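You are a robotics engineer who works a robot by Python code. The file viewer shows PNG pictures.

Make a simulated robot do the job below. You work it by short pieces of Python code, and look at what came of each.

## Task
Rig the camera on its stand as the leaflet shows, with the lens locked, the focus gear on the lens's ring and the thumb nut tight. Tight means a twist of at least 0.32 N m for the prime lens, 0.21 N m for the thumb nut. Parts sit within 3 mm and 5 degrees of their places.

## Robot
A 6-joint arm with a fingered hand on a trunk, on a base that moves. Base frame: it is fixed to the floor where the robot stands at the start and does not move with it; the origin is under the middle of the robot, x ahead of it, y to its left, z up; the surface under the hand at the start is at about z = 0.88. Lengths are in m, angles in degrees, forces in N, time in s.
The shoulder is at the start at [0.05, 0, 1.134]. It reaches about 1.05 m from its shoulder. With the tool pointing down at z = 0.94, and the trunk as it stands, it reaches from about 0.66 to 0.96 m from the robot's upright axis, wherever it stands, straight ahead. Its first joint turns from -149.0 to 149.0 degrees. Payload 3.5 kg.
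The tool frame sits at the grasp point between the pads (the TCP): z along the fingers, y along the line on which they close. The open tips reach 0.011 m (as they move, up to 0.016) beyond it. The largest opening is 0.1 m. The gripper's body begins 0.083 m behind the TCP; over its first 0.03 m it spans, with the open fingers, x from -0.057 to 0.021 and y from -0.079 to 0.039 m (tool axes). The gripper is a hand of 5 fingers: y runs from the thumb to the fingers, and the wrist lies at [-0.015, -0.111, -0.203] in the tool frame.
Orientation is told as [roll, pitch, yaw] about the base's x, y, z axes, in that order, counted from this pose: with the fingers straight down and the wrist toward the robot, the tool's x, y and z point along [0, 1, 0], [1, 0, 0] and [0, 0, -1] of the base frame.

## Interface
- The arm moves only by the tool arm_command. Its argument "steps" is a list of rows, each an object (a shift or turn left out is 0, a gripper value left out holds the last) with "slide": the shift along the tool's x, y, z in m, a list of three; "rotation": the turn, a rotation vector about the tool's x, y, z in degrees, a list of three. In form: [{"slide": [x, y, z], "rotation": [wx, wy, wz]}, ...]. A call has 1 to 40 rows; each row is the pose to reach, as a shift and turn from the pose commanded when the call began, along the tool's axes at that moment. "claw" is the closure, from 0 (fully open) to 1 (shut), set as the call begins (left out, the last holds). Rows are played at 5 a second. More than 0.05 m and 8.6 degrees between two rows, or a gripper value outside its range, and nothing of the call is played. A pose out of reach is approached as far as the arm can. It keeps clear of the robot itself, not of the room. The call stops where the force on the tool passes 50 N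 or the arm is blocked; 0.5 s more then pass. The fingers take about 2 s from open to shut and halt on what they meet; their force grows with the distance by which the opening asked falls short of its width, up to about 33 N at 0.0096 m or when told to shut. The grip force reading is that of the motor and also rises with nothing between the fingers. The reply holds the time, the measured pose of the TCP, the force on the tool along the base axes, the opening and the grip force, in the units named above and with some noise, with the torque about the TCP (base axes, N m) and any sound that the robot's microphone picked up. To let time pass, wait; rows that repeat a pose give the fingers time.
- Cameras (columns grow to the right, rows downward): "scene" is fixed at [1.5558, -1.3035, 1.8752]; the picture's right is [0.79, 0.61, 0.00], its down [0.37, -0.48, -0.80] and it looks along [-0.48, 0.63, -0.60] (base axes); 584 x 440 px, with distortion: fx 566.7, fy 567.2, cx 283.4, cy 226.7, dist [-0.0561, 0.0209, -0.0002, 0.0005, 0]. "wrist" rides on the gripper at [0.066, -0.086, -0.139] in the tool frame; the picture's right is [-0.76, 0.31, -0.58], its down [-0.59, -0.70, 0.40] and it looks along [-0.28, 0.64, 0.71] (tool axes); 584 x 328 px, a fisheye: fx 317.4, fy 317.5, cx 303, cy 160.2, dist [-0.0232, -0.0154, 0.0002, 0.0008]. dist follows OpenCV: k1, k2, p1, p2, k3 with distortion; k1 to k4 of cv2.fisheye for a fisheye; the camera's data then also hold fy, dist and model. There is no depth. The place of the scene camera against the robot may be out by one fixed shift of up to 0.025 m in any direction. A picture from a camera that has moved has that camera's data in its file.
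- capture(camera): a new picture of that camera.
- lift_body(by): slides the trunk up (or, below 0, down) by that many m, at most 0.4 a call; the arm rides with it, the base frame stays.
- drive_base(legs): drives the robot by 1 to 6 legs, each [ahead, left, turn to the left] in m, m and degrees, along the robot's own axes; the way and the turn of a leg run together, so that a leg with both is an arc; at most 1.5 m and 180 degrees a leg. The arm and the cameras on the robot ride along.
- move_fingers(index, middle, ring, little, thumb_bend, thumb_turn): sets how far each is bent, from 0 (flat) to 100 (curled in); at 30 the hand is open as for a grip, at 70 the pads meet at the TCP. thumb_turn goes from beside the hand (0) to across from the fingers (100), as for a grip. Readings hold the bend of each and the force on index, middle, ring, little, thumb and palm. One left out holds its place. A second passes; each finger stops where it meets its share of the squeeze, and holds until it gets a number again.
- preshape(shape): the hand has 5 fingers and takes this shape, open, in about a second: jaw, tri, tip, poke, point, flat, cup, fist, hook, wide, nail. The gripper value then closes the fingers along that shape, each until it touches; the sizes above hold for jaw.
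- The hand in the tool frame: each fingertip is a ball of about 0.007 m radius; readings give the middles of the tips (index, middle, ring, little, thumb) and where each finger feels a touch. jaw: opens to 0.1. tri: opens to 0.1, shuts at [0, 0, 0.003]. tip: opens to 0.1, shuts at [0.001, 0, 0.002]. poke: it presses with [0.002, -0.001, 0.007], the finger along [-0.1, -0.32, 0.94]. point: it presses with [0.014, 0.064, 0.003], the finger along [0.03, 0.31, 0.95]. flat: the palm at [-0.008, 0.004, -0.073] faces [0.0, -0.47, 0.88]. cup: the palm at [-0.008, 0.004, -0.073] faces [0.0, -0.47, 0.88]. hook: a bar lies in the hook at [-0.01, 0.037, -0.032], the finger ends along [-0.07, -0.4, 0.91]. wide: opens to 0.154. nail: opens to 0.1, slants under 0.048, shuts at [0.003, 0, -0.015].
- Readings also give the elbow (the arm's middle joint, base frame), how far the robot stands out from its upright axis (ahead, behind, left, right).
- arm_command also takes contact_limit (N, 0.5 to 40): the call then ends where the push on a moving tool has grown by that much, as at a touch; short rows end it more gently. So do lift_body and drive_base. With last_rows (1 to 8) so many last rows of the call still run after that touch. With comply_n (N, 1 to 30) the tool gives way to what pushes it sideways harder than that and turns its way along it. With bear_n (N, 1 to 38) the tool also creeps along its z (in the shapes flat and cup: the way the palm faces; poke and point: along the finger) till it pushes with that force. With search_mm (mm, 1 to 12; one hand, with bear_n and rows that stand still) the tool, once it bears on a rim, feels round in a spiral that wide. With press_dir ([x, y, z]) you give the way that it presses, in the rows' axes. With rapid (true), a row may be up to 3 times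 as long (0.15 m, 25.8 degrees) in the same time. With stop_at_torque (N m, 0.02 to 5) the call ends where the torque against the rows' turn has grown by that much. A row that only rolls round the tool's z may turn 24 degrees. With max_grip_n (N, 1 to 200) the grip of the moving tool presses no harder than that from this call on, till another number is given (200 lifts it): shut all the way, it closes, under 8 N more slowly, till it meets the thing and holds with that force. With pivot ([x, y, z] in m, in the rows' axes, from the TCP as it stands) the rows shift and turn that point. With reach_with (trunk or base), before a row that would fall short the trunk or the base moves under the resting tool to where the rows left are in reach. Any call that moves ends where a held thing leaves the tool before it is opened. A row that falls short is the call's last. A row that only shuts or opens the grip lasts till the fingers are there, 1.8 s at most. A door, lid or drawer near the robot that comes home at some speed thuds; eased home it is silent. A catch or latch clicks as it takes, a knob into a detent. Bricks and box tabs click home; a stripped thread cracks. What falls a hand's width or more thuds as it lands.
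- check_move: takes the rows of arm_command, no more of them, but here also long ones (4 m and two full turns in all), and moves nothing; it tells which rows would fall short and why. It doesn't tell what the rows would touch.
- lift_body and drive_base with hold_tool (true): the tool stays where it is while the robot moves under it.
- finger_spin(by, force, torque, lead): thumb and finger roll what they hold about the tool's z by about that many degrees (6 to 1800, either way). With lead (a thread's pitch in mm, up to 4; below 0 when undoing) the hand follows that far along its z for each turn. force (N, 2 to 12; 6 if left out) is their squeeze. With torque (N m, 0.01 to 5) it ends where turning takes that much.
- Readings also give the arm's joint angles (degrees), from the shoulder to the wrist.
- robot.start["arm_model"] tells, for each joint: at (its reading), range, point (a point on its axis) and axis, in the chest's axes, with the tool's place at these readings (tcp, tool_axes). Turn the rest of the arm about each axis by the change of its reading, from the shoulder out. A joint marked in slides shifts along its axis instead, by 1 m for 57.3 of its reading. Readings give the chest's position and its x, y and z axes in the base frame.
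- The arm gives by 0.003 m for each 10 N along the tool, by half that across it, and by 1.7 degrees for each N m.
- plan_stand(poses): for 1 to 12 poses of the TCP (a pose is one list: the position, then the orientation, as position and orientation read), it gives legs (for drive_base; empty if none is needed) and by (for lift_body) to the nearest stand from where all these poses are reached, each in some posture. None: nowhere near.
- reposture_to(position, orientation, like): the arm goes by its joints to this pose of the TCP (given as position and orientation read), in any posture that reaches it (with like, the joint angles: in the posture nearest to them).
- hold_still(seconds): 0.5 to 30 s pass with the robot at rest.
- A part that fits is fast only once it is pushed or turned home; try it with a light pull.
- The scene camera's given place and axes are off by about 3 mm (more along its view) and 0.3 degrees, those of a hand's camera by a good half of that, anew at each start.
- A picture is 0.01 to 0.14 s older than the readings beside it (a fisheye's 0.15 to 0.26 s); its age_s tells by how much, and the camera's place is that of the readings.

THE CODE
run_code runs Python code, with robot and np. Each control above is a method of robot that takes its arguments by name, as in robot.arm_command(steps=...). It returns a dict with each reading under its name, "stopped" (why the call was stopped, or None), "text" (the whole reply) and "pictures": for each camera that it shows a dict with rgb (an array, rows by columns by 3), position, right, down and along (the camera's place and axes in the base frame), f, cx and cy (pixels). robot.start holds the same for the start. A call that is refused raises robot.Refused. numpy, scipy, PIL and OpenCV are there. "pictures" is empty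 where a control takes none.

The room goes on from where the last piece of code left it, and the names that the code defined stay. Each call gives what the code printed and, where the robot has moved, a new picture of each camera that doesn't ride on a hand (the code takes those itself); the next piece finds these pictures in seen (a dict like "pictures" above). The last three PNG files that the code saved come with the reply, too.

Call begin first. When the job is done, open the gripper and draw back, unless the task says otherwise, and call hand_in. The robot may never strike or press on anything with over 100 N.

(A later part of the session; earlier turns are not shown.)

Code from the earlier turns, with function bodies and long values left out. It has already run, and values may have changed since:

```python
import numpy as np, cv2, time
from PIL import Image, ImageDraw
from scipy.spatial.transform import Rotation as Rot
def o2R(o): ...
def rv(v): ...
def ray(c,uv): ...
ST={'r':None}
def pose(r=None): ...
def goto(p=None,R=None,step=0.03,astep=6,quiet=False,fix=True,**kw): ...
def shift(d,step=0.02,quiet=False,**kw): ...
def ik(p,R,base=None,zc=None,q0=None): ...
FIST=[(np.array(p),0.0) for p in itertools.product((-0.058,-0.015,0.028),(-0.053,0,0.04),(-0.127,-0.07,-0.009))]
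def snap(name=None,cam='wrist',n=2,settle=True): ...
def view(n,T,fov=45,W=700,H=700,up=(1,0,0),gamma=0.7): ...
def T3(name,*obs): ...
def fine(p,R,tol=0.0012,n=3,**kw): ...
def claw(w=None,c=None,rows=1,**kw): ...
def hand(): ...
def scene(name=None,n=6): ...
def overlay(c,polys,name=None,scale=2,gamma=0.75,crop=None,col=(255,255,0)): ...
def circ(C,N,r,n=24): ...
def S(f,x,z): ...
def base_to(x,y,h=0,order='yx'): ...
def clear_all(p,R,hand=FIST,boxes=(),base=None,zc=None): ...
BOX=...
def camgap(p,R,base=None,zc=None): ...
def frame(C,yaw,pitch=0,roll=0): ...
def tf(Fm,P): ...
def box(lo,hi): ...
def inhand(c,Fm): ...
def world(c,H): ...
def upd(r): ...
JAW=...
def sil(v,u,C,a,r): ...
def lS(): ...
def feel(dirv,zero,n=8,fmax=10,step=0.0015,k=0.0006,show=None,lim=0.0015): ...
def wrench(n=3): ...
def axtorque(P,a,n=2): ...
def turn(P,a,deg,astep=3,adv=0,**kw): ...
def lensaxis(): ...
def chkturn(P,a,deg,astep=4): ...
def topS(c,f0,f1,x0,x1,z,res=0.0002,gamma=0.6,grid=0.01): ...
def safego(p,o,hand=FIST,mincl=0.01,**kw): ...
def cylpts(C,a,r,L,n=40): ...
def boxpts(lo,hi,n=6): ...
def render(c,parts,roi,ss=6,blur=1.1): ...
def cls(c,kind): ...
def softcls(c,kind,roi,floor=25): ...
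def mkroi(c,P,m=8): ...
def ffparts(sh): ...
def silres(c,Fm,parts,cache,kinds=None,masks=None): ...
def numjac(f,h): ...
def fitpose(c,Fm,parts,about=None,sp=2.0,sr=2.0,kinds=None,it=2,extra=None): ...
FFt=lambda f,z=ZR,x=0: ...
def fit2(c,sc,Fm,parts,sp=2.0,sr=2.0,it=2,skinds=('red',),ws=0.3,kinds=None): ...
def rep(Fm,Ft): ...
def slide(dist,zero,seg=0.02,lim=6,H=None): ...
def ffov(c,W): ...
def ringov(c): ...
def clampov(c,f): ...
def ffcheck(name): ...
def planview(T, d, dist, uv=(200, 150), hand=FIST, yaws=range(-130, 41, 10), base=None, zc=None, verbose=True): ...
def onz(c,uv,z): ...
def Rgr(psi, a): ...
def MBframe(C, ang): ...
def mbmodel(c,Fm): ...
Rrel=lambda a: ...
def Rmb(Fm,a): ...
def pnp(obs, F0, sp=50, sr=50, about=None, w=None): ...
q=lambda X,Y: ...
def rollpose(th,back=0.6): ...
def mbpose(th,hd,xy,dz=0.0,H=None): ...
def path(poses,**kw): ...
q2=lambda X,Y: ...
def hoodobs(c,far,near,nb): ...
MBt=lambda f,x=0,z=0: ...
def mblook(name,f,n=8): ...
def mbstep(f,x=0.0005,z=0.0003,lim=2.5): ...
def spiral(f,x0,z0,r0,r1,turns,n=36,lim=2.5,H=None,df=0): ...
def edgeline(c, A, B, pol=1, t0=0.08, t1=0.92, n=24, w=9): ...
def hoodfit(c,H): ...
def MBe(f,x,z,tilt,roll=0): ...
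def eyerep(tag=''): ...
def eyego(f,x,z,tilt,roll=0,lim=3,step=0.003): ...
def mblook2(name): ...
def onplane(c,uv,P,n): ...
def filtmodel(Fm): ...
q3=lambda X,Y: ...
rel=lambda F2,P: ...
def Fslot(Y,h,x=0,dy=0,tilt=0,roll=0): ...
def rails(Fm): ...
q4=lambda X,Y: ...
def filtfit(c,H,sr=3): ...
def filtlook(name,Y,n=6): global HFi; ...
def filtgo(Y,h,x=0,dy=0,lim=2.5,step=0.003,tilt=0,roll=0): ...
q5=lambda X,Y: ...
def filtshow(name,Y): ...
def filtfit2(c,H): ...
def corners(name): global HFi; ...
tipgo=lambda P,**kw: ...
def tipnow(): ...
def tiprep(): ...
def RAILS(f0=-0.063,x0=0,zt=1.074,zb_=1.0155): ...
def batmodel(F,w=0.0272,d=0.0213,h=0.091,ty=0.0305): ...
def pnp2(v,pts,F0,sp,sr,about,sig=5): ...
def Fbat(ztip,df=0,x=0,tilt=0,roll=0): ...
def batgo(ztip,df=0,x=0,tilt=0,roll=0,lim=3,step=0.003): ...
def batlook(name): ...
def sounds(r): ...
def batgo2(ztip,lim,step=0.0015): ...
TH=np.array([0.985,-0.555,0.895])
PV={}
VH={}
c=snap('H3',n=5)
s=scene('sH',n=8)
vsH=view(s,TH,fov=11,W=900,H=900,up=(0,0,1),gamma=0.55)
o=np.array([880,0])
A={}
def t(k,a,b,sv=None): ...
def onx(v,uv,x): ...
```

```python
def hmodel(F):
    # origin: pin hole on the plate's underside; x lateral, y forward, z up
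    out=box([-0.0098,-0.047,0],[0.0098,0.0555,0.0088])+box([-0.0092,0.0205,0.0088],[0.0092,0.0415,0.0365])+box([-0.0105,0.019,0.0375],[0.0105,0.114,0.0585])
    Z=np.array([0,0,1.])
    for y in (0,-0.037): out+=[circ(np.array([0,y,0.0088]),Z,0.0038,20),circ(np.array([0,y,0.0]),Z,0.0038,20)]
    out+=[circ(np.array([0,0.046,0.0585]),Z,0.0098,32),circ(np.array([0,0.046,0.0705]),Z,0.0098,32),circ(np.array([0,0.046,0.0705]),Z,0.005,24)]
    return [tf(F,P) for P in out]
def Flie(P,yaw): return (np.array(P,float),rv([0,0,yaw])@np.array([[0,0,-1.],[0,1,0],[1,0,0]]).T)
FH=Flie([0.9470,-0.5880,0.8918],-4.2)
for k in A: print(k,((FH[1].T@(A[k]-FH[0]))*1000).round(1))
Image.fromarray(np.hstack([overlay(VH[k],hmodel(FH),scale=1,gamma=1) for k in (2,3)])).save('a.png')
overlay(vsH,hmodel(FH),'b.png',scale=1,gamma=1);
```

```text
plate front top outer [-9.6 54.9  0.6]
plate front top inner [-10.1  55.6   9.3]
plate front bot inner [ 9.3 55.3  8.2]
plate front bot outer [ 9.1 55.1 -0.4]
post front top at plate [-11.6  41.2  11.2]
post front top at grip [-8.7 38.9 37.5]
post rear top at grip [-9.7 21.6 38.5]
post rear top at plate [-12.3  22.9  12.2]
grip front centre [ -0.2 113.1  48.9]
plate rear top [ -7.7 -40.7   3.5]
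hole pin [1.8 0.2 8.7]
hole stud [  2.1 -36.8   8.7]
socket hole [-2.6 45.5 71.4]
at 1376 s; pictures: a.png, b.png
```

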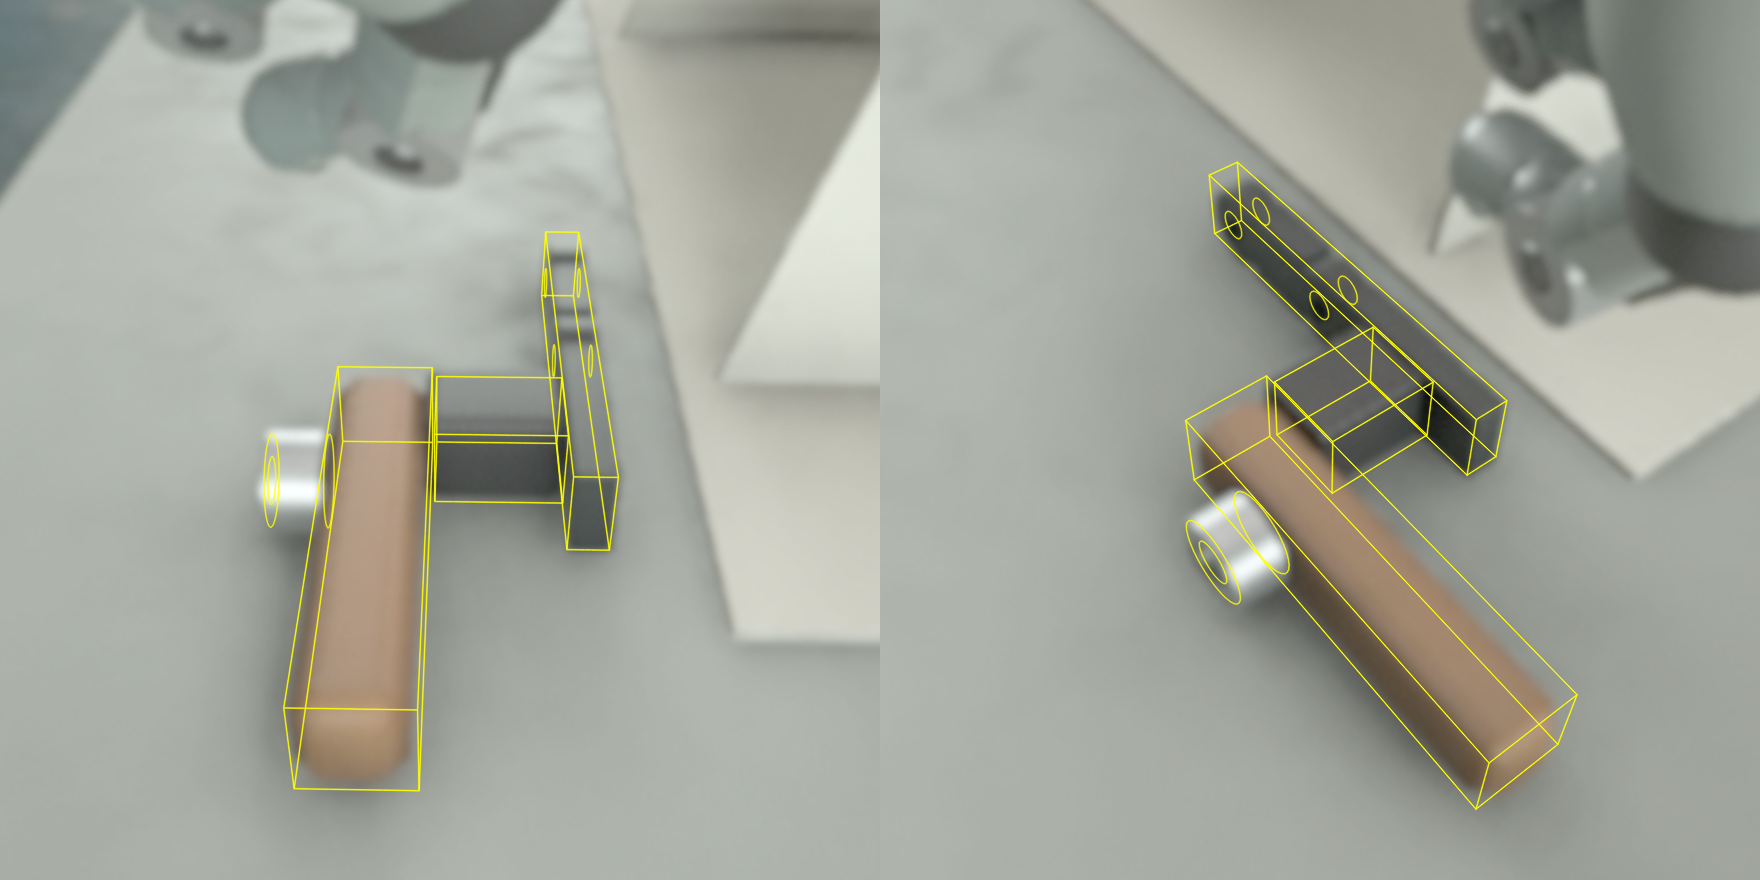

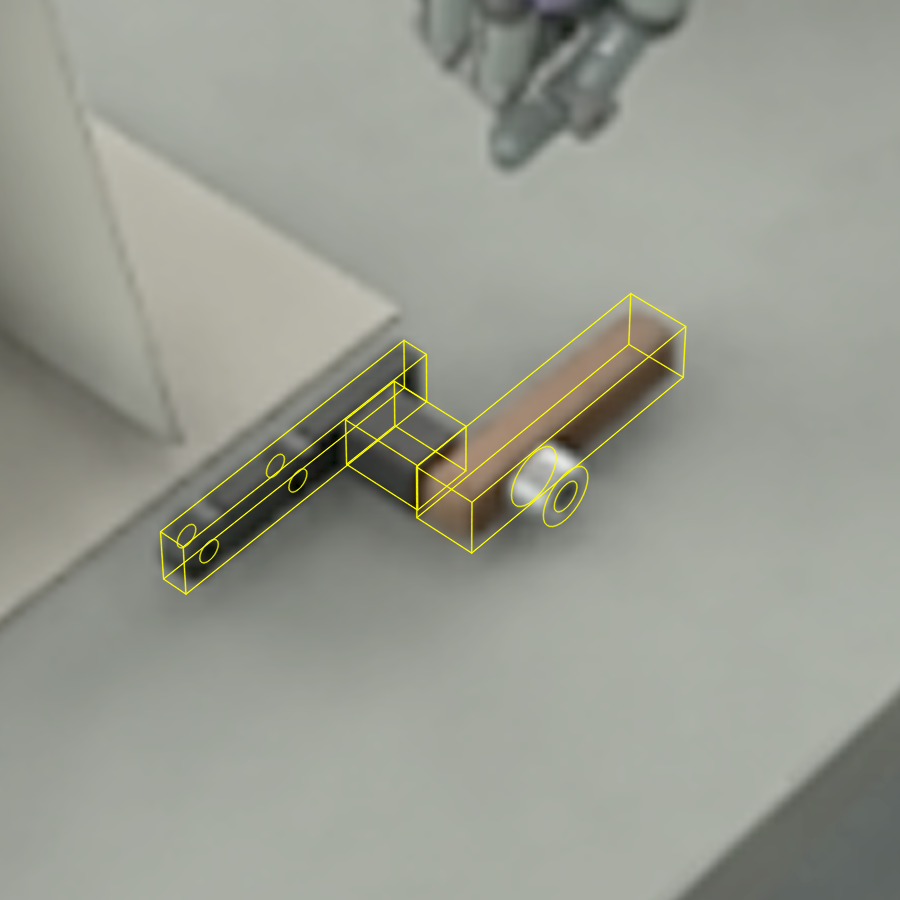

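```python
print([(j.get('range')) for j in robot.start['arm_model']['joints']] if 'joints' in robot.start['arm_model'] else robot.start['arm_model'])
FHr=frame(S(0.004,0.0005,1.1075),-4.1)
GA1=np.array([[0,1,0],[0,0,1],[1,0,0.]]).T; GA2=np.array([[0,-1,0],[0,0,-1],[1,0,0.]]).T
print(np.linalg.det(GA1),np.linalg.det(GA2))
gp=np.array([-0.002,0.073,0.048])
for nm,G_ in (('A1',GA1),('A2',GA2)):
    p=tf(FHr,gp); R=FHr[1]@G_
    for b in ([-0.24,-0.5,0],[-0.24,-0.66,0],[-0.24,-0.8,0]):
        for q0 in (None,np.array([0,90,0,8,0,-30,170.]),np.array([0,90,0,8,0,-30,-170.]),np.array([0,90,0,8,170,30,0.])):
            q,ok=ik(p,R,base=b,zc=1.2,q0=q0)
            if ok: print(nm,b,q,ok)
        print('  camgap',camgap(p,R,b,1.2),clear_all(p,R,JAW,{k:BOX[k] for k in ('matte','ffr')},b,1.2))
Rg=o2R([0,0,-94.2]); pg=tf(FH,[0,0.031,0.0225])+[0,0,0.002]
for b in ([0.206,-0.178,0],[0.24,-0.1,0],[0.26,-0.05,0]):
    print(b,ik(pg,Rg,base=b,zc=1.2),ik(pg,Rg,base=b,zc=1.1),clear_all(pg,Rg,FIST,{},b,1.15))
```

```text
{'at': [-25.56, 108.03, 0.0, 9.52, -15.62, -74.38, 25.21], 'range': [[-147.0, 147.0], [38.0, 138.0], [0.0, 0.0], [0.0, 19.0], [-164.0, 164.0], [-115.0, 115.0], [-172.0, 172.0]], 'point': [[0.0492, -0.0013, -0.1296], [0.0491, -0.0015, 0.0004], [0.3579, 0.1461, 0.1122], [0.5175, 0.2224, 0.17], [0.5175, 0.2224, 0.17], [0.6033, 0.2633, 0.2011], [0.6424, 0.2634, 0.1492]], 'axis': [[0.0008, 0.0013, -1.0], [0.4314, -0.9022, -0.0008], [0.0, 0.0, 0.0], [0.8576, 0.4098, 0.3107], [0.8576, 0.4098, 0.3107], [0.3401, -0.9051, 0.2552], [0.6024, 0.0014, -0.7982]], 'slides': [False, False, False, True, False, False, False], 'tcp': [0.7146, 0.2787, -0.0017], 'tool_axes': [[-0.0001, 1.0, 0.0016], [1.0, 0.0001, 0.0008], [0.0008, 0.0016, -1.0]]}
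1.0 1.0
A1 [-0.24, -0.5, 0] [ 18.1  75.1   0.    7.3 -14.   53.5  16.9] True
A1 [-0.24, -0.5, 0] [ 18.1  75.1   0.    7.3 -14.   53.5  16.9] True
  camgap 109.4 {'leaf': 0.228, 'table': 0.104, 'matte': 0.019, 'ffr': -0.026}
A1 [-0.24, -0.66, 0] [ 2.3 74.3  0.   5.7  1.8 52.6 -2.2] True
  camgap 123.1 {'leaf': 0.228, 'table': 0.104, 'matte': 0.019, 'ffr': -0.026}
A1 [-0.24, -0.8, 0] [-11.9  74.6   0.    6.3  15.7  54.4 -19.1] True
  camgap 134.9 {'leaf': 0.228, 'table': 0.104, 'matte': 0.019, 'ffr': -0.026}
A2 [-0.24, -0.5, 0] [ 15.2  96.5   0.    6.   12.5 -44.7 164.2] True
A2 [-0.24, -0.5, 0] [ 15.2  96.5   0.    6.   12.5 -44.7 164.2] True
  camgap 135.6 {'leaf': 0.228, 'table': 0.209, 'matte': 0.02, 'ffr': 0.03}
  camgap 120.8 {'leaf': 0.228, 'table': 0.209, 'matte': 0.02, 'ffr': 0.03}
A2 [-0.24, -0.8, 0] [ -14.8   96.5    0.     5.9  -20.8  -47.  -153.9] True
A2 [-0.24, -0.8, 0] [-14.8  96.5   0.    5.9 159.2  47.   26.1] True
  camgap 107.5 {'leaf': 0.228, 'table': 0.209, 'matte': 0.02, 'ffr': 0.03}
[0.206, -0.178, 0] (array([ 20.6,  82.2,   0. ,  16.4, -37. , -73.9,  81.5]), True) (array([ 20.6,  89.7,   0. ,  16. , -36. , -80. ,  76.9]), True) {'leaf': 0.015, 'table': 0.023}
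[0.24, -0.1, 0] (array([ 27.1,  82.2,   0. ,  16.4, -36.2, -70.1,  76.1]), True) (array([ 27.1,  89.7,   0. ,  16. , -34.9, -76.2,  71.5]), True) {'leaf': 0.024, 'table': 0.023}
[0.26, -0.05, 0] (array([ 31.1,  82.3,   0. ,  16.8, -35.5, -67.9,  72.6]), True) (array([ 31.1,  89.7,   0. ,  16.4, -34. , -74. ,  68.1]), True) {'leaf': 0.029, 'table': 0.023}
at 1376 s; pictures: none, as the robot has not moved
```

```python
p,R=pose()
safego(p+[0.01,0.12,0.05],R); goto([0.98,-0.36,1.03],[0,0,-94.2])
base_to(0.25,-0.09,0.8,'yx')
goto([0.975,-0.40,1.0],Rg)
upd(robot.preshape(shape='tip')); claw(0.042); hand()
r=goto(pg+[0.003,0.03,0.075],Rg,step=0.02,contact_limit=5); assert not r['stopped']
fine(pg+[0,0,0.035],Rg,step=0.01,contact_limit=4); hand()
c=snap('H4',n=4); v=view(c,pg,fov=50,W=1100,H=900,up=(0,0,1),gamma=0.55)
p,R=c['tcp']; tips=[p+R@np.array(t_) for t_ in np.array(ST['r']['fingertips'])[[0,4]]]
overlay(v,hmodel(FH)+[[t_] for t_ in tips]+[[t_,t_-[0,0,0.035]] for t_ in tips],'a.png',scale=1,gamma=1);
```

```text
t 1377.3 p [0.9745, -0.3783, 1.0254] o [-15.8, -2.4, -106.9] F [0.2, -0.1, 0.3] T [-0.02, -0.01, -0.03] w 0.0 ff 0.0 
t 1378.7 p [0.9786, -0.3591, 1.0292] o [0.0, 0.1, -94.4] F [0.0, -0.3, 0.2] T [0.01, -0.01, -0.03] w 0.0 ff 0.1 
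t 1380.6 p [1.0212, -0.2745, 1.0291] o [0.0, 0.2, -94.4] F [0.1, 0.0, 0.6] T [0.03, 0.03, 0.02] w 0.0 ff 0.0 
base [0.2514, -0.0915, 0.9]
t 1382.2 p [0.9761, -0.4006, 1.0015] o [0.0, 0.3, -94.4] F [-1.3, 0.1, 0.0] T [-0.02, 0.0, 0.05] w 0.0 ff 0.0 
t 1384.9 p [0.9762, -0.4005, 1.0015] o [0.0, 0.2, -94.4] F [-0.23, -0.19, 0.08] T [0.0, 0.01, -0.01] w 0.0416 ff 0.0 
bend [54.0, 91.0, 94.0, 96.0, 52.0, 100.0] ff [0.1, 0.0, 0.0, 0.1, 0.0, 0.0] tips [[0.0008, 0.0267, 0.004], [-0.0092, -0.0113, -0.0325], [-0.0236, -0.017, -0.0414], [-0.0329, -0.0167, -0.049], [0.0001, -0.0294, 0.0029]] {}
t 1391.3 p [0.9748, -0.5299, 0.9685] o [0.3, -0.1, -94.0] F [0.2, -0.3, 0.1] T [0.04, 0.0, -0.01] w 0.0432 ff 0.1 
t 1395.1 p [0.9723, -0.5597, 0.9285] o [0.1, -0.1, -94.5] F [0.8, 0.2, 0.4] T [-0.01, -0.01, -0.01] w 0.0432 ff 0.1 
bend [53.0, 91.0, 94.0, 96.0, 53.0, 100.0] ff [0.1, 0.0, 0.1, 0.0, 0.0, 0.0] tips [[0.0007, 0.0267, 0.0042], [-0.0089, -0.0117, -0.0318], [-0.0236, -0.017, -0.0414], [-0.0329, -0.0167, -0.049], [-0.0005, -0.0295, 0.0015]] {}
at 1396 s; pictures: scene, a.png
```

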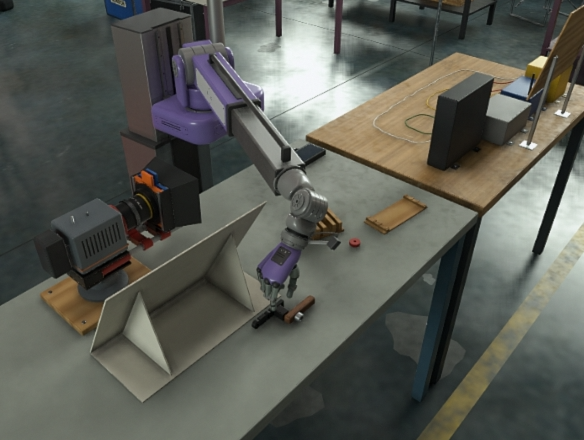

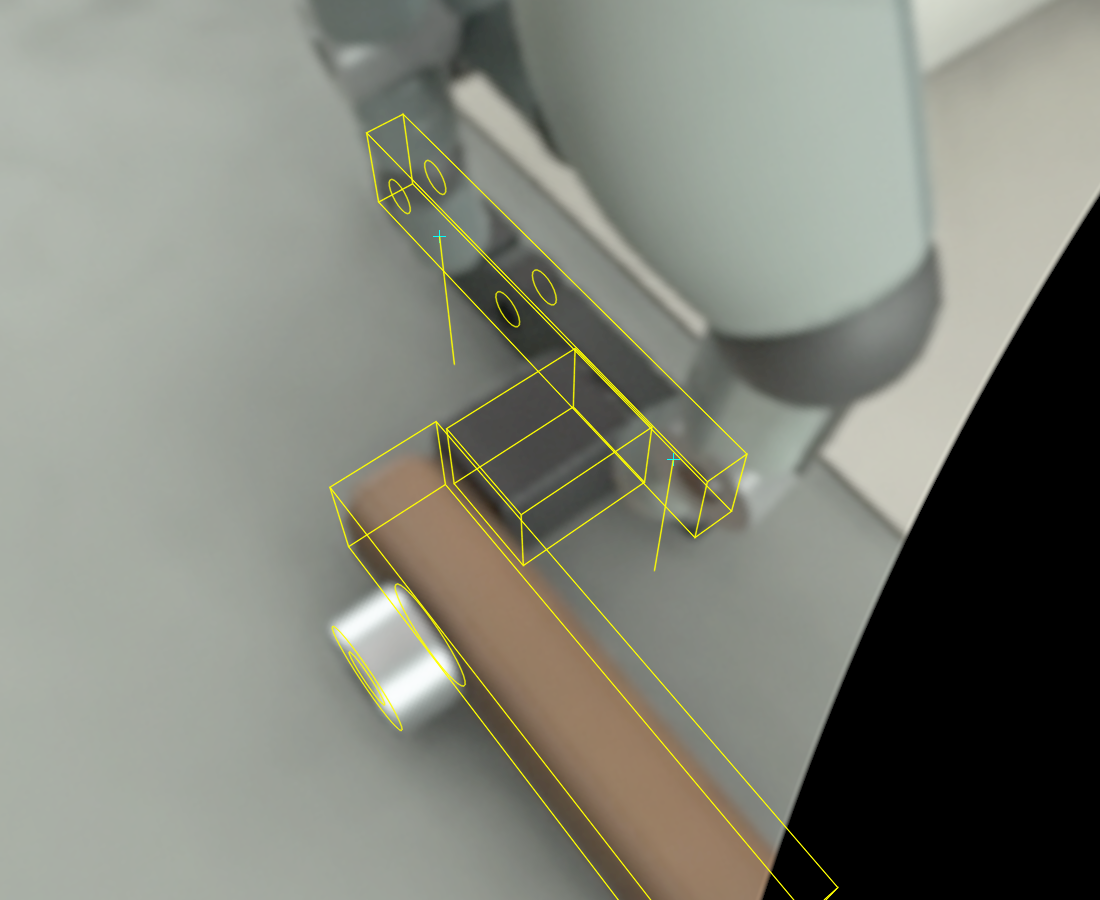

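```python
r=goto(pg+[0.0005,-0.001,0.001],Rg,step=0.005,contact_limit=3); hand()
claw(0.028,rows=2); claw(c=1,rows=4,max_grip_n=20); hand()
c=snap('H5',n=3); HH=inhand(c,FH)
shift([0,0,0.012],step=0.004); hand()
c=snap('H6',n=3)
v0=view('H5',pg,fov=55,W=880,H=880,up=(0,0,1),gamma=0.55); W=world(c,HH); v=view(c,tf(W,[0,0.031,0.0225]),fov=55,W=880,H=880,up=(0,0,1),gamma=0.55)
Image.fromarray(np.hstack([overlay(v0,hmodel(FH),scale=1,gamma=1),overlay(v,hmodel(W),scale=1,gamma=1)])).save('a.png'); print(ST['r']['mean force'])
```

```text
t 1397.4 p [0.9719, -0.5568, 0.8958] o [0.0, -0.1, -94.0] F [1.1, 0.3, -0.3] T [0.01, -0.01, 0.01] w 0.0432 ff 0.0 
bend [53.0, 91.0, 94.0, 96.0, 53.0, 100.0] ff [0.1, 0.0, 0.0, 0.1, 0.0, 0.0] tips [[0.0007, 0.0267, 0.0042], [-0.0089, -0.0117, -0.0318], [-0.0236, -0.017, -0.0414], [-0.0329, -0.0167, -0.049], [-0.0005, -0.0295, 0.0015]] {}
t 1399.3 p [0.9718, -0.5567, 0.896] o [0.0, 0.0, -94.0] F [-0.03, 0.17, 0.01] T [0.03, 0.01, 0.01] w 0.0331 ff 0.1 
t 1401.4 p [0.9718, -0.5567, 0.8958] o [0.0, 0.0, -94.0] F [-0.03, 0.07, -0.06] T [-0.03, 0.0, 0.06] w 0.0156 ff 20.0 
bend [62.0, 100.0, 100.0, 100.0, 65.0, 100.0] ff [17.0, 0.0, 0.1, 0.0, 17.4, 0.1] tips [[0.0002, 0.0154, 0.0038], [-0.0086, -0.0157, -0.0471], [-0.0231, -0.0186, -0.0542], [-0.0319, -0.0186, -0.0621], [-0.0007, -0.0152, 0.0019]] {'touch': [[0.0003, 0.0117, 0.003], None, None, None, [-0.0016, -0.0101, 0.0021]]}
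t 1403.2 p [0.9718, -0.5573, 0.9072] o [0.0, -0.1, -94.0] F [-0.4, -1.1, -1.4] T [-0.05, -0.01, -0.01] w 0.0149 ff 19.7 
bend [62.0, 100.0, 100.0, 100.0, 64.0, 100.0] ff [17.2, 0.0, 0.0, 0.1, 17.2, 0.0] tips [[0.0002, 0.0154, 0.0038], [-0.0086, -0.0164, -0.0488], [-0.0229, -0.0206, -0.0544], [-0.0317, -0.0177, -0.0639], [0.0003, -0.0156, 0.0021]] {'touch': [[-0.0001, 0.0122, 0.0029], None, None, None, [0.0, -0.0095, 0.002]]}
[-0.17, -0.06, -1.56]
at 1404 s; pictures: scene, a.png
```

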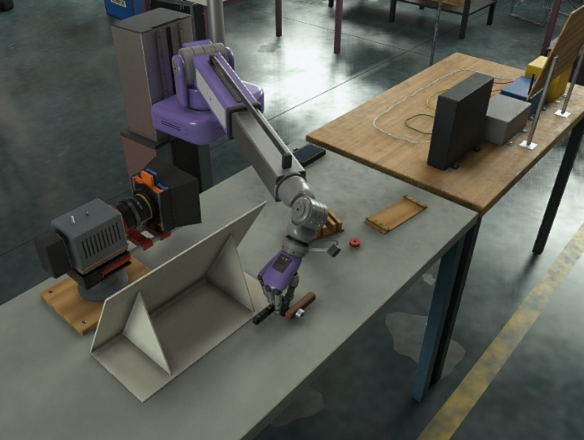

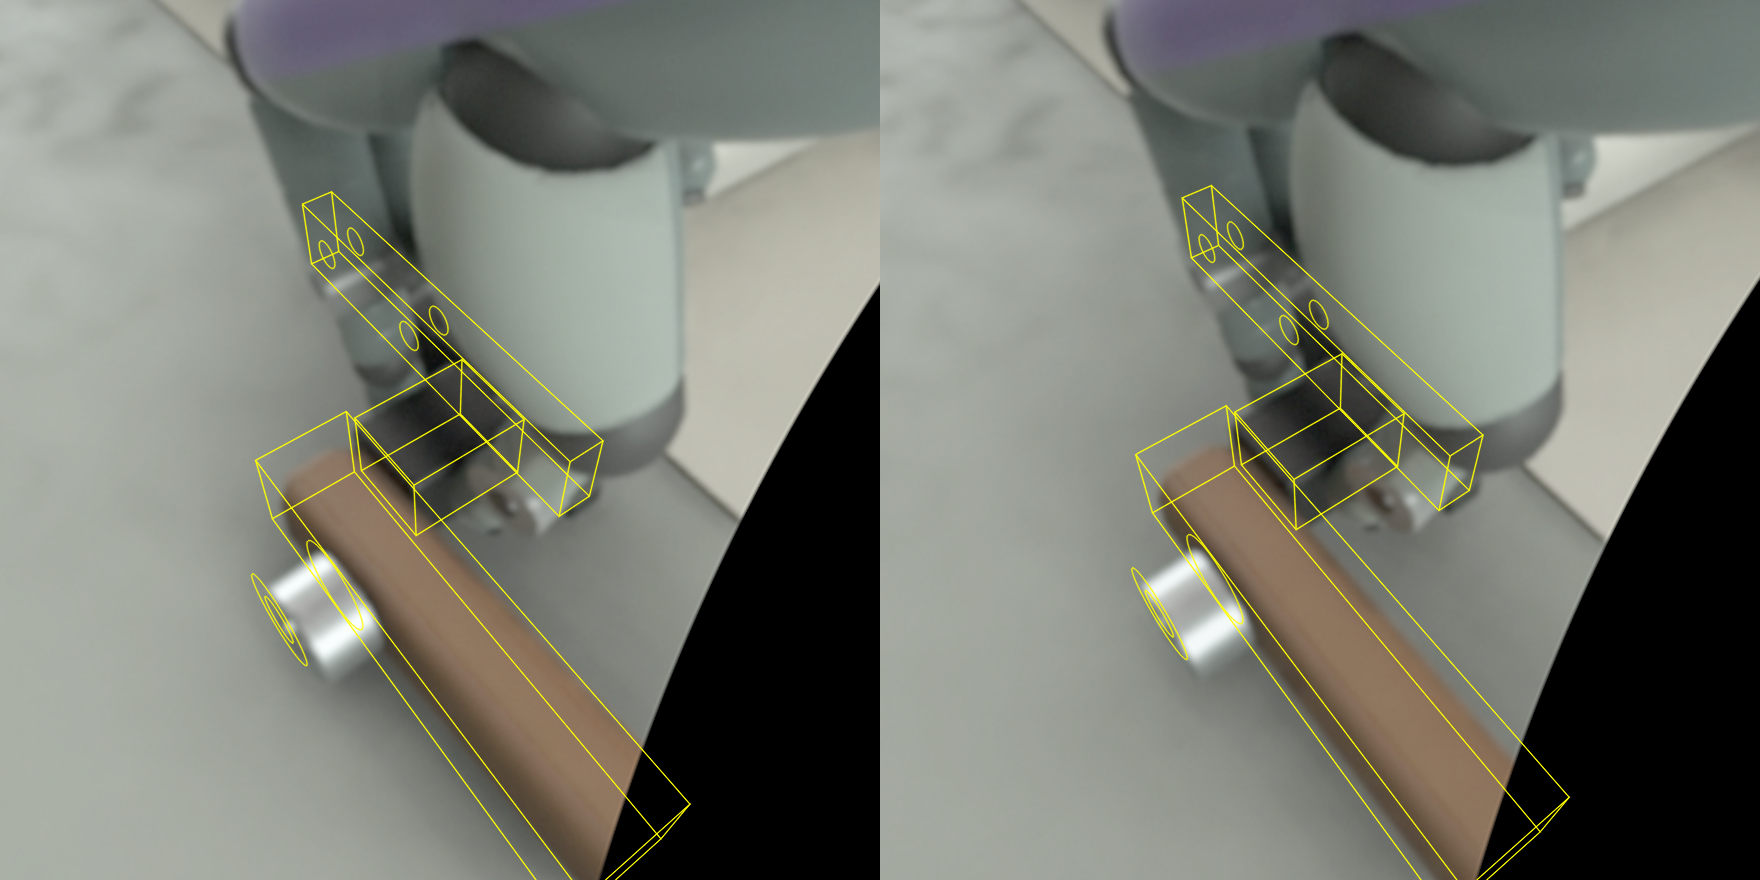

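```python
goto([0.985,-0.545,0.935],Rg,step=0.008,contact_limit=4)
goto([1.0,-0.36,0.935],Rg,step=0.02)
print(clear_all([1.0,-0.36,0.9],o2R([0,0,0]),FIST,{'filt':BOX['filt']}),ik([1.0,-0.36,0.9],o2R([0,0,0])))
goto([1.0,-0.36,0.935],[0,0,0],astep=5)
goto([1.0,-0.36,0.905],[0,0,0],step=0.008,contact_limit=2.5)
r=goto([1.0,-0.36,0.891],[0,0,0],step=0.002,contact_limit=2.0)
print(upd(robot.hold_still(seconds=0.5))['mean force'])
c=snap('H7',n=3); W=world(c,HH); print(W)
v=view(c,tf(W,[0,0.031,0.0225]),fov=55,W=880,H=880,up=(0,0,1),gamma=0.55); overlay(v,hmodel(W),'a.png',scale=1,gamma=1);
```

```text
t 1405.5 p [0.9853, -0.5454, 0.9351] o [0.0, -0.1, -94.0] F [0.3, -0.6, -1.7] T [-0.04, 0.03, -0.03] w 0.015 ff 20.3 
t 1408.1 p [1.002, -0.3608, 0.9349] o [0.0, 0.3, -94.5] F [0.4, -0.1, -0.8] T [0.0, 0.02, 0.01] w 0.0167 ff 20.0 
{'leaf': 0.069, 'table': 0.029, 'filt': 0.064} (array([ 26.6,  81.7,   0. ,  10.3,  20. , -49.3, -34.4]), True)
t 1412.4 p [0.9985, -0.36, 0.9359] o [-0.3, 0.2, 0.2] F [0.8, -0.2, -1.8] T [-0.02, -0.04, 0.02] w 0.0168 ff 19.3 
t 1414.0 p [1.0014, -0.3598, 0.9029] o [0.0, -0.3, 0.0] F [-0.5, 0.2, -0.4] T [-0.06, -0.01, 0.0] w 0.0168 ff 19.8 
t 1415.8 p [0.9998, -0.3607, 0.8952] o [0.0, -0.2, 0.0] F [-0.2, 0.6, -0.2] T [0.02, 0.02, 0.01] w 0.0167 ff 19.6 STOP:stopped in row 6: the force on the tool changed by as much as was asked; the commanded pose now lies
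[-0.53, 0.43, -0.54]
(array([ 1.0325, -0.384 ,  0.8915]), array([[ 0.0032, -1.    ,  0.0036],
       [-0.    ,  0.0036,  1.    ],
       [-1.    , -0.0032, -0.    ]]))
at 1417 s; pictures: scene, a.png
```

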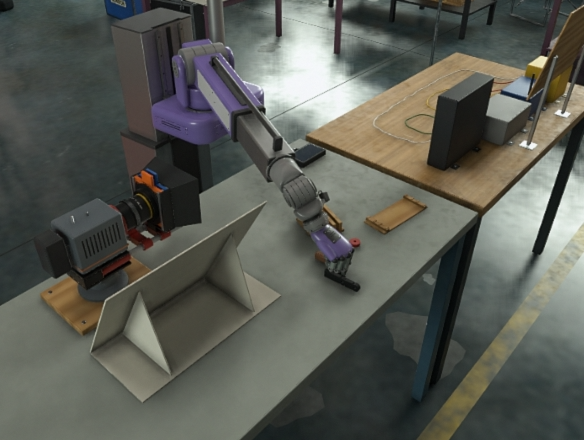

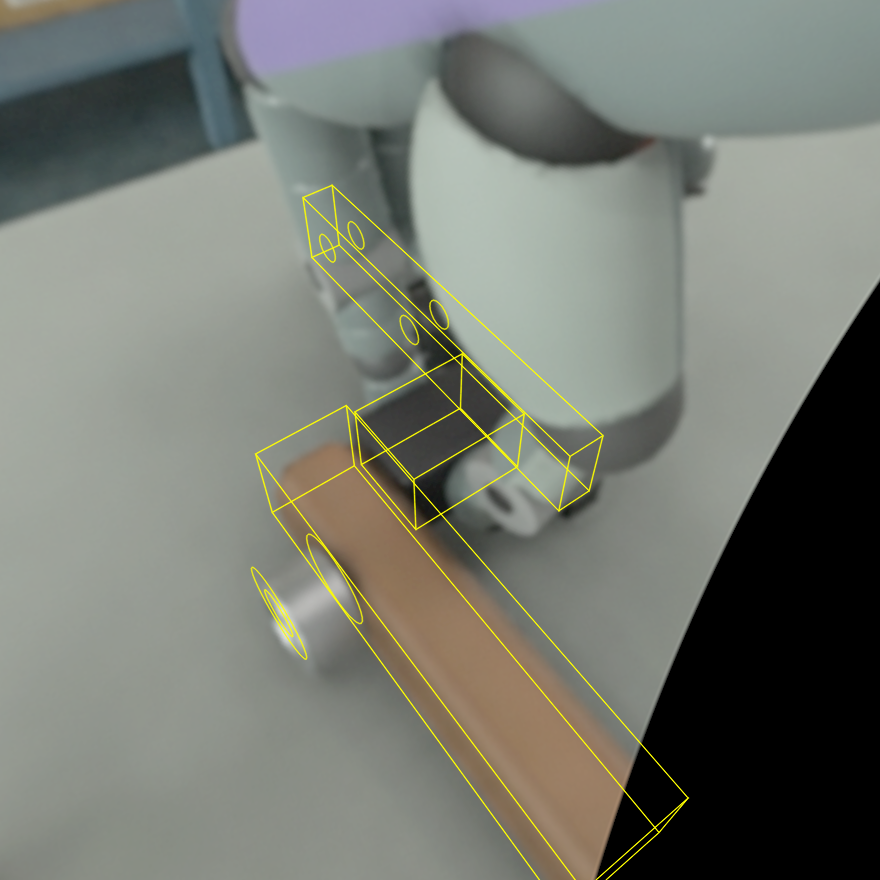

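```python
claw(0.04,rows=2,max_grip_n=200)
shift([0,0,0.04],step=0.008,contact_limit=3); shift([0,0,0.05],step=0.02)
FH=Flie([1.0315,-0.3825,0.8918],90)
pg=tf(FH,[0,0.073,0.048]); pg[2]=0.8955; Rg=o2R([0,0,-90])
goto(pg+[0,0,0.09],Rg)
upd(robot.preshape(shape='jaw')); claw(0.042); hand()
fine(pg+[0,0,0.045],Rg,step=0.01)
c=snap('H8',n=5); vh=view(c,tf(FH,[0,0.035,0.03]),fov=55,W=1400,H=1100,up=(0,0,1),gamma=0.55)
overlay(vh,hmodel(FH),'a.png',scale=1,gamma=1); hand()
s=scene('sH8',n=6); vs=view(s,tf(FH,[0,0.035,0.03]),fov=10,W=800,H=800,up=(0,0,1),gamma=0.55); overlay(vs,hmodel(FH),'b.png',scale=1,gamma=1);
```

```text
t 1418.7 p [1.0, -0.3608, 0.8953] o [0.0, -0.2, 0.0] F [0.1, 0.06, 0.07] T [0.0, 0.01, 0.0] w 0.0398 ff 0.0 
t 1420.7 p [1.0009, -0.3591, 0.9373] o [0.5, 0.0, -0.1] F [-0.7, 0.1, 0.2] T [0.01, 0.0, 0.01] w 0.0398 ff 0.1 
t 1421.8 p [0.9997, -0.3602, 0.9856] o [0.5, 0.0, -0.1] F [-0.1, 0.6, 0.8] T [0.04, 0.0, 0.01] w 0.0398 ff 0.0 
t 1425.8 p [0.9588, -0.3351, 0.9863] o [0.0, -0.2, -90.2] F [0.3, -1.0, -0.2] T [0.02, -0.03, 0.01] w 0.0398 ff 0.1 
t 1428.5 p [0.9588, -0.335, 0.9863] o [0.0, -0.2, -90.2] F [-0.02, -0.27, -0.04] T [0.01, -0.01, 0.04] w 0.0431 ff 0.0 
bend [53.0, 53.0, 53.0, 53.0, 53.0, 100.0] ff [0.0, 0.0, 0.0, 0.0, 0.1, 0.1] tips [[0.0062, 0.0283, 0.0042], [-0.0113, 0.028, 0.0034], [-0.027, 0.0287, 0.0016], [-0.0427, 0.0297, -0.0117], [0.0003, -0.0292, 0.0029]] {}
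t 1431.3 p [0.9582, -0.3341, 0.9404] o [-0.3, -0.1, -90.1] F [-0.2, 0.8, -0.8] T [0.0, -0.04, 0.07] w 0.0425 ff 0.1 
bend [53.0, 53.0, 53.0, 53.0, 53.0, 100.0] ff [0.0, 0.0, 0.0, 0.0, 0.0, 0.0] tips [[0.0062, 0.0283, 0.0042], [-0.0113, 0.028, 0.0034], [-0.027, 0.0287, 0.0016], [-0.0427, 0.0297, -0.0117], [0.0003, -0.0292, 0.0029]] {}
at 1432 s; pictures: scene, a.png, b.png
```

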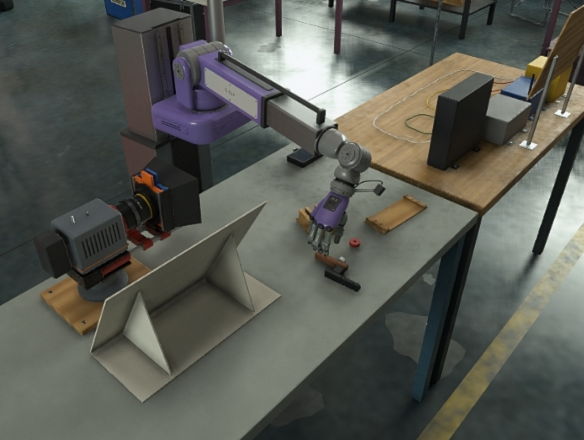

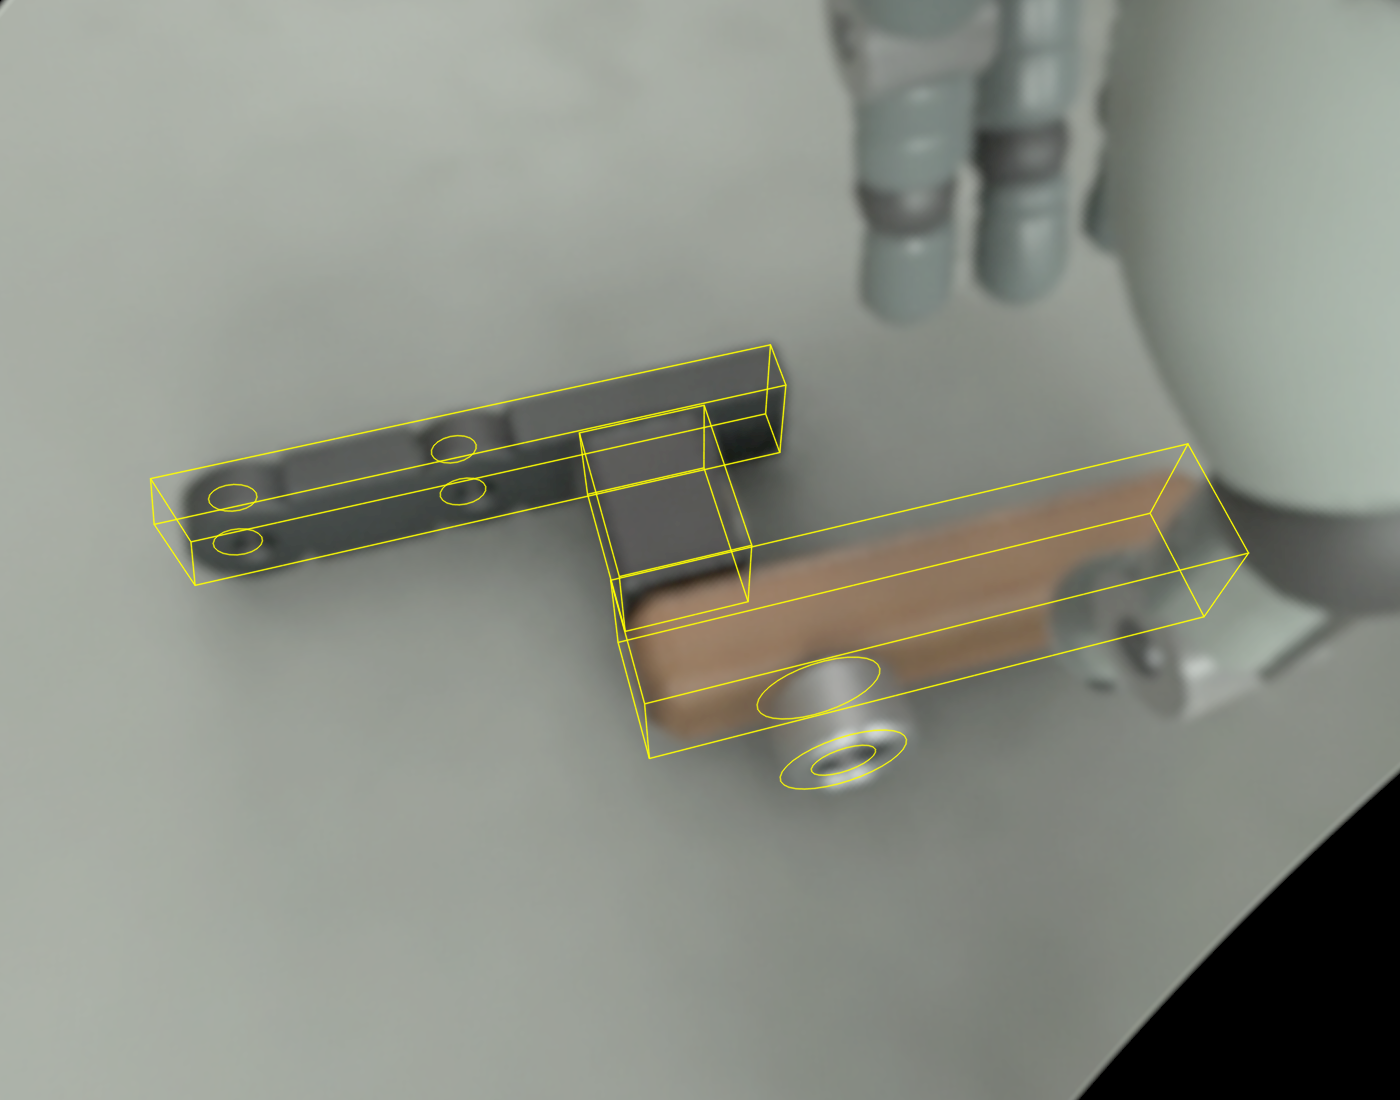

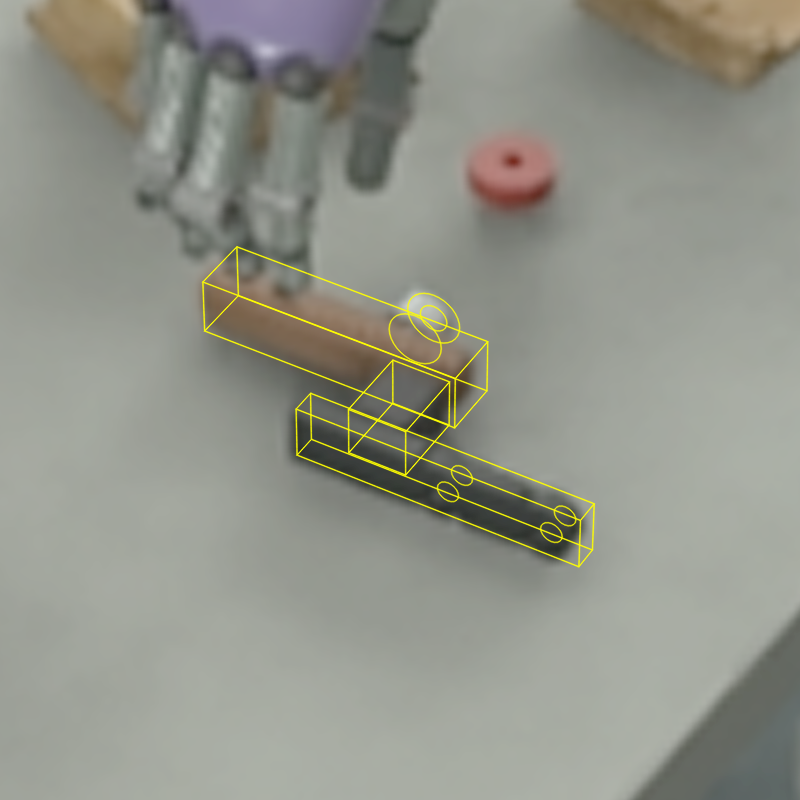

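```python
r=goto(pg+[-0.001,0,0],Rg,step=0.005,contact_limit=3); hand()
claw(0.028,rows=2); claw(c=1,rows=4,max_grip_n=28); hand()
c=snap('H9',n=4); HH=inhand(c,FH)
shift([0,0,0.015],step=0.004); shift([0,0,0.05],step=0.012); hand()
c=snap('H10',n=6)
v0=view('H9',tf(FH,[0,0.02,0.03]),fov=55,W=880,H=700,up=(0,0,1),gamma=0.55); W=world(c,HH); v=view(c,tf(W,[0,0.02,0.03]),fov=55,W=880,H=700,up=(0,0,1),gamma=0.55)
Image.fromarray(np.hstack([overlay(v0,hmodel(FH),scale=1,gamma=1),overlay(v,hmodel(W),scale=1,gamma=1)])).save('a.png'); print(ST['r']['mean force'])
```

```text
t 1434.2 p [0.9591, -0.3342, 0.8942] o [0.2, -0.1, -90.1] F [0.1, -0.2, 0.4] T [-0.03, -0.02, 0.01] w 0.0425 ff 0.1 
bend [53.0, 53.0, 53.0, 53.0, 53.0, 100.0] ff [0.0, 0.0, 0.0, 0.0, 0.1, 0.0] tips [[0.0062, 0.0283, 0.0042], [-0.0113, 0.028, 0.0034], [-0.027, 0.0287, 0.0016], [-0.0427, 0.0297, -0.0117], [0.0003, -0.0292, 0.0029]] {}
t 1435.5 p [0.9591, -0.3341, 0.8943] o [0.2, -0.1, -90.1] F [-0.12, -0.13, -0.05] T [0.0, 0.04, -0.03] w 0.0295 ff 0.1 
t 1437.2 p [0.9593, -0.334, 0.8942] o [0.2, -0.2, -90.1] F [0.11, 0.04, 0.12] T [-0.01, 0.01, 0.07] w 0.0141 ff 27.8 
bend [65.0, 66.0, 67.0, 68.0, 63.0, 100.0] ff [16.3, 7.5, 0.6, 0.0, 23.7, 0.1] tips [[0.0016, 0.0146, 0.0028], [-0.0109, 0.0128, 0.0028], [-0.0283, 0.0117, -0.0007], [-0.0424, 0.0108, -0.0113], [0.0012, -0.0154, 0.0021]] {'touch': [[0.0026, 0.0113, 0.003], [-0.01, 0.0087, 0.0031], [-0.0274, 0.0067, -0.0012], None, [-0.0003, -0.0101, 0.0023]]}
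t 1439.0 p [0.9582, -0.3339, 0.9099] o [0.2, -0.1, -90.1] F [-0.6, -0.7, -1.7] T [0.01, 0.01, 0.02] w 0.0115 ff 27.6 
t 1440.5 p [0.9559, -0.3335, 0.9609] o [0.1, -0.1, -90.1] F [-0.9, 0.1, -1.3] T [0.04, 0.02, -0.02] w 0.0114 ff 28.1 
bend [65.0, 66.0, 68.0, 70.0, 63.0, 100.0] ff [15.7, 8.2, 2.3, 0.1, 26.3, 0.1] tips [[0.0045, 0.0134, 0.0031], [-0.0092, 0.0123, 0.0043], [-0.0262, 0.0102, 0.0006], [-0.0416, 0.0087, -0.0118], [0.0015, -0.0161, 0.0015]] {'touch': [[0.0047, 0.0102, 0.0028], [-0.0097, 0.0085, 0.0037], [-0.0261, 0.0055, -0.0009], None, [0.0002, -0.0114, 0.0017]]}
[0.26, -0.16, -1.0]
at 1441 s; pictures: scene, a.png
```

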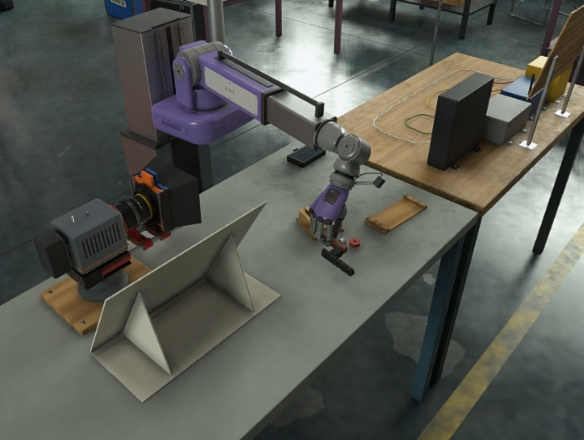

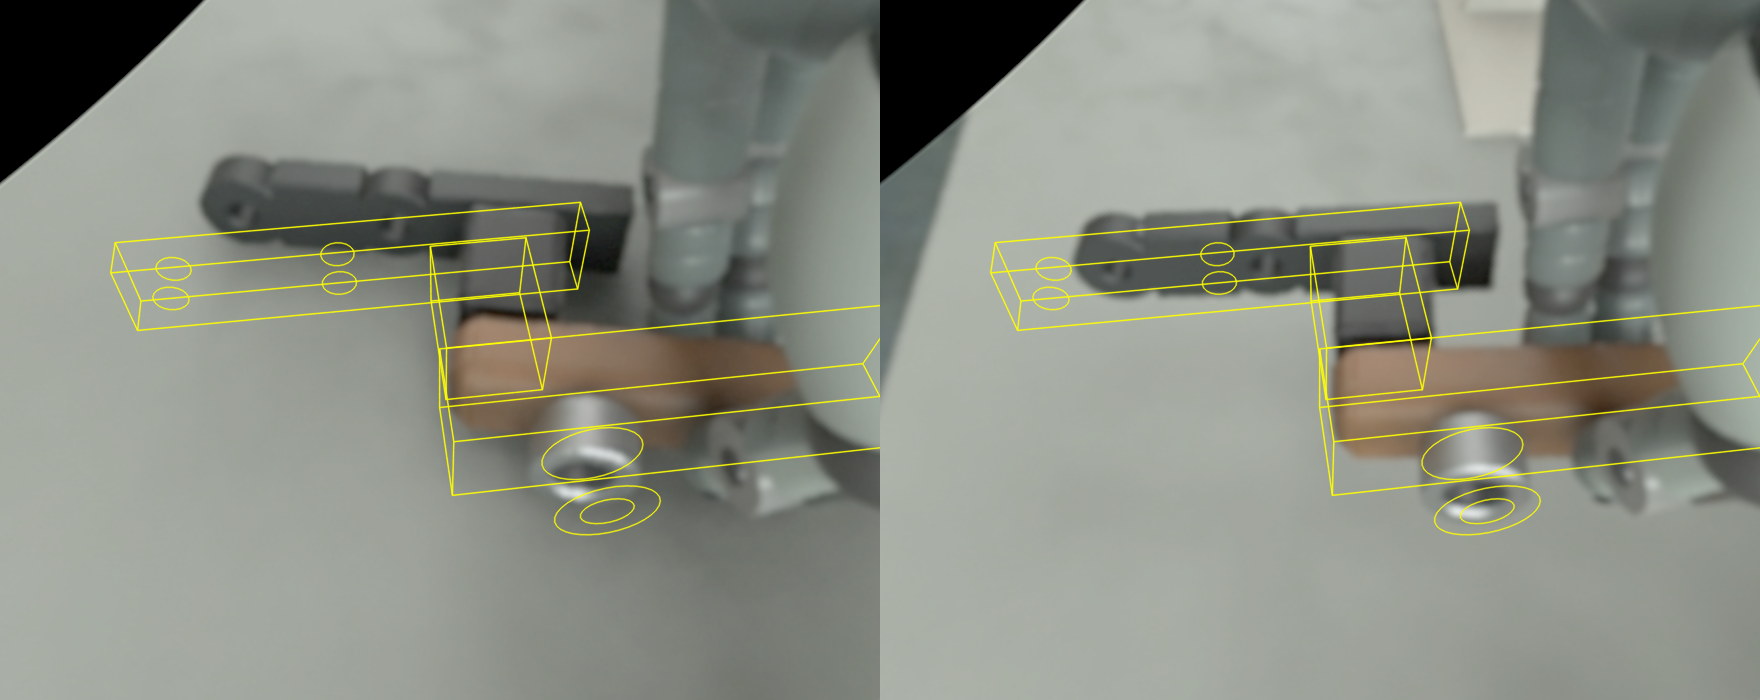

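```python
R1=pose()[1]; R2=FHr[1]@GA2
w=Rot.from_matrix(R1.T@R2).as_rotvec(degrees=True)
p2=np.array([1.02,-0.30,1.06]); q0=np.array(ST['r']['joint angles'])
for f in np.linspace(0,1,7):
    R=R1@rv(w*f); q,ok=ik(p2,R,q0=q0); q0=q
    print(round(f,2),q,ok,camgap(p2,R),clear_all(p2,R,JAW,{'filt':BOX['filt']}))
vh=view('H10',tf(W,[0,0.02,0.03]),fov=50,W=1700,H=1100,up=(0,0,1),gamma=0.45); Image.fromarray(vh['rgb']).save('a.png')
```

```text
0.0 [  8.7  95.2   0.   13.4 -36.8 -89.5  80.8] True 136.8 {'leaf': 0.171, 'table': 0.168, 'filt': 0.164}
0.17 [ 11.9  96.4   0.   12.4 -25.1 -87.   94. ] True 143.6 {'leaf': 0.171, 'table': 0.154, 'filt': 0.146}
0.33 [ 15.   96.6   0.   11.  -13.8 -81.9 106.9] True 149.8 {'leaf': 0.173, 'table': 0.138, 'filt': 0.126}
0.5 [ 17.7  95.8   0.    9.2  -3.4 -74.1 119.1] True 154.0 {'leaf': 0.167, 'table': 0.124, 'filt': 0.107}
0.67 [ 19.7  93.9   0.    7.3   5.9 -63.9 130.9] True 154.4 {'leaf': 0.142, 'table': 0.115, 'filt': 0.096}
0.83 [ 20.5  90.9   0.    5.4  13.9 -51.4 142.4] True 150.1 {'leaf': 0.114, 'table': 0.111, 'filt': 0.093}
1.0 [ 19.9  87.2   0.    3.9  19.9 -36.9 154.7] True 142.6 {'leaf': 0.113, 'table': 0.114, 'filt': 0.101}
at 1441 s; pictures: a.png
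```

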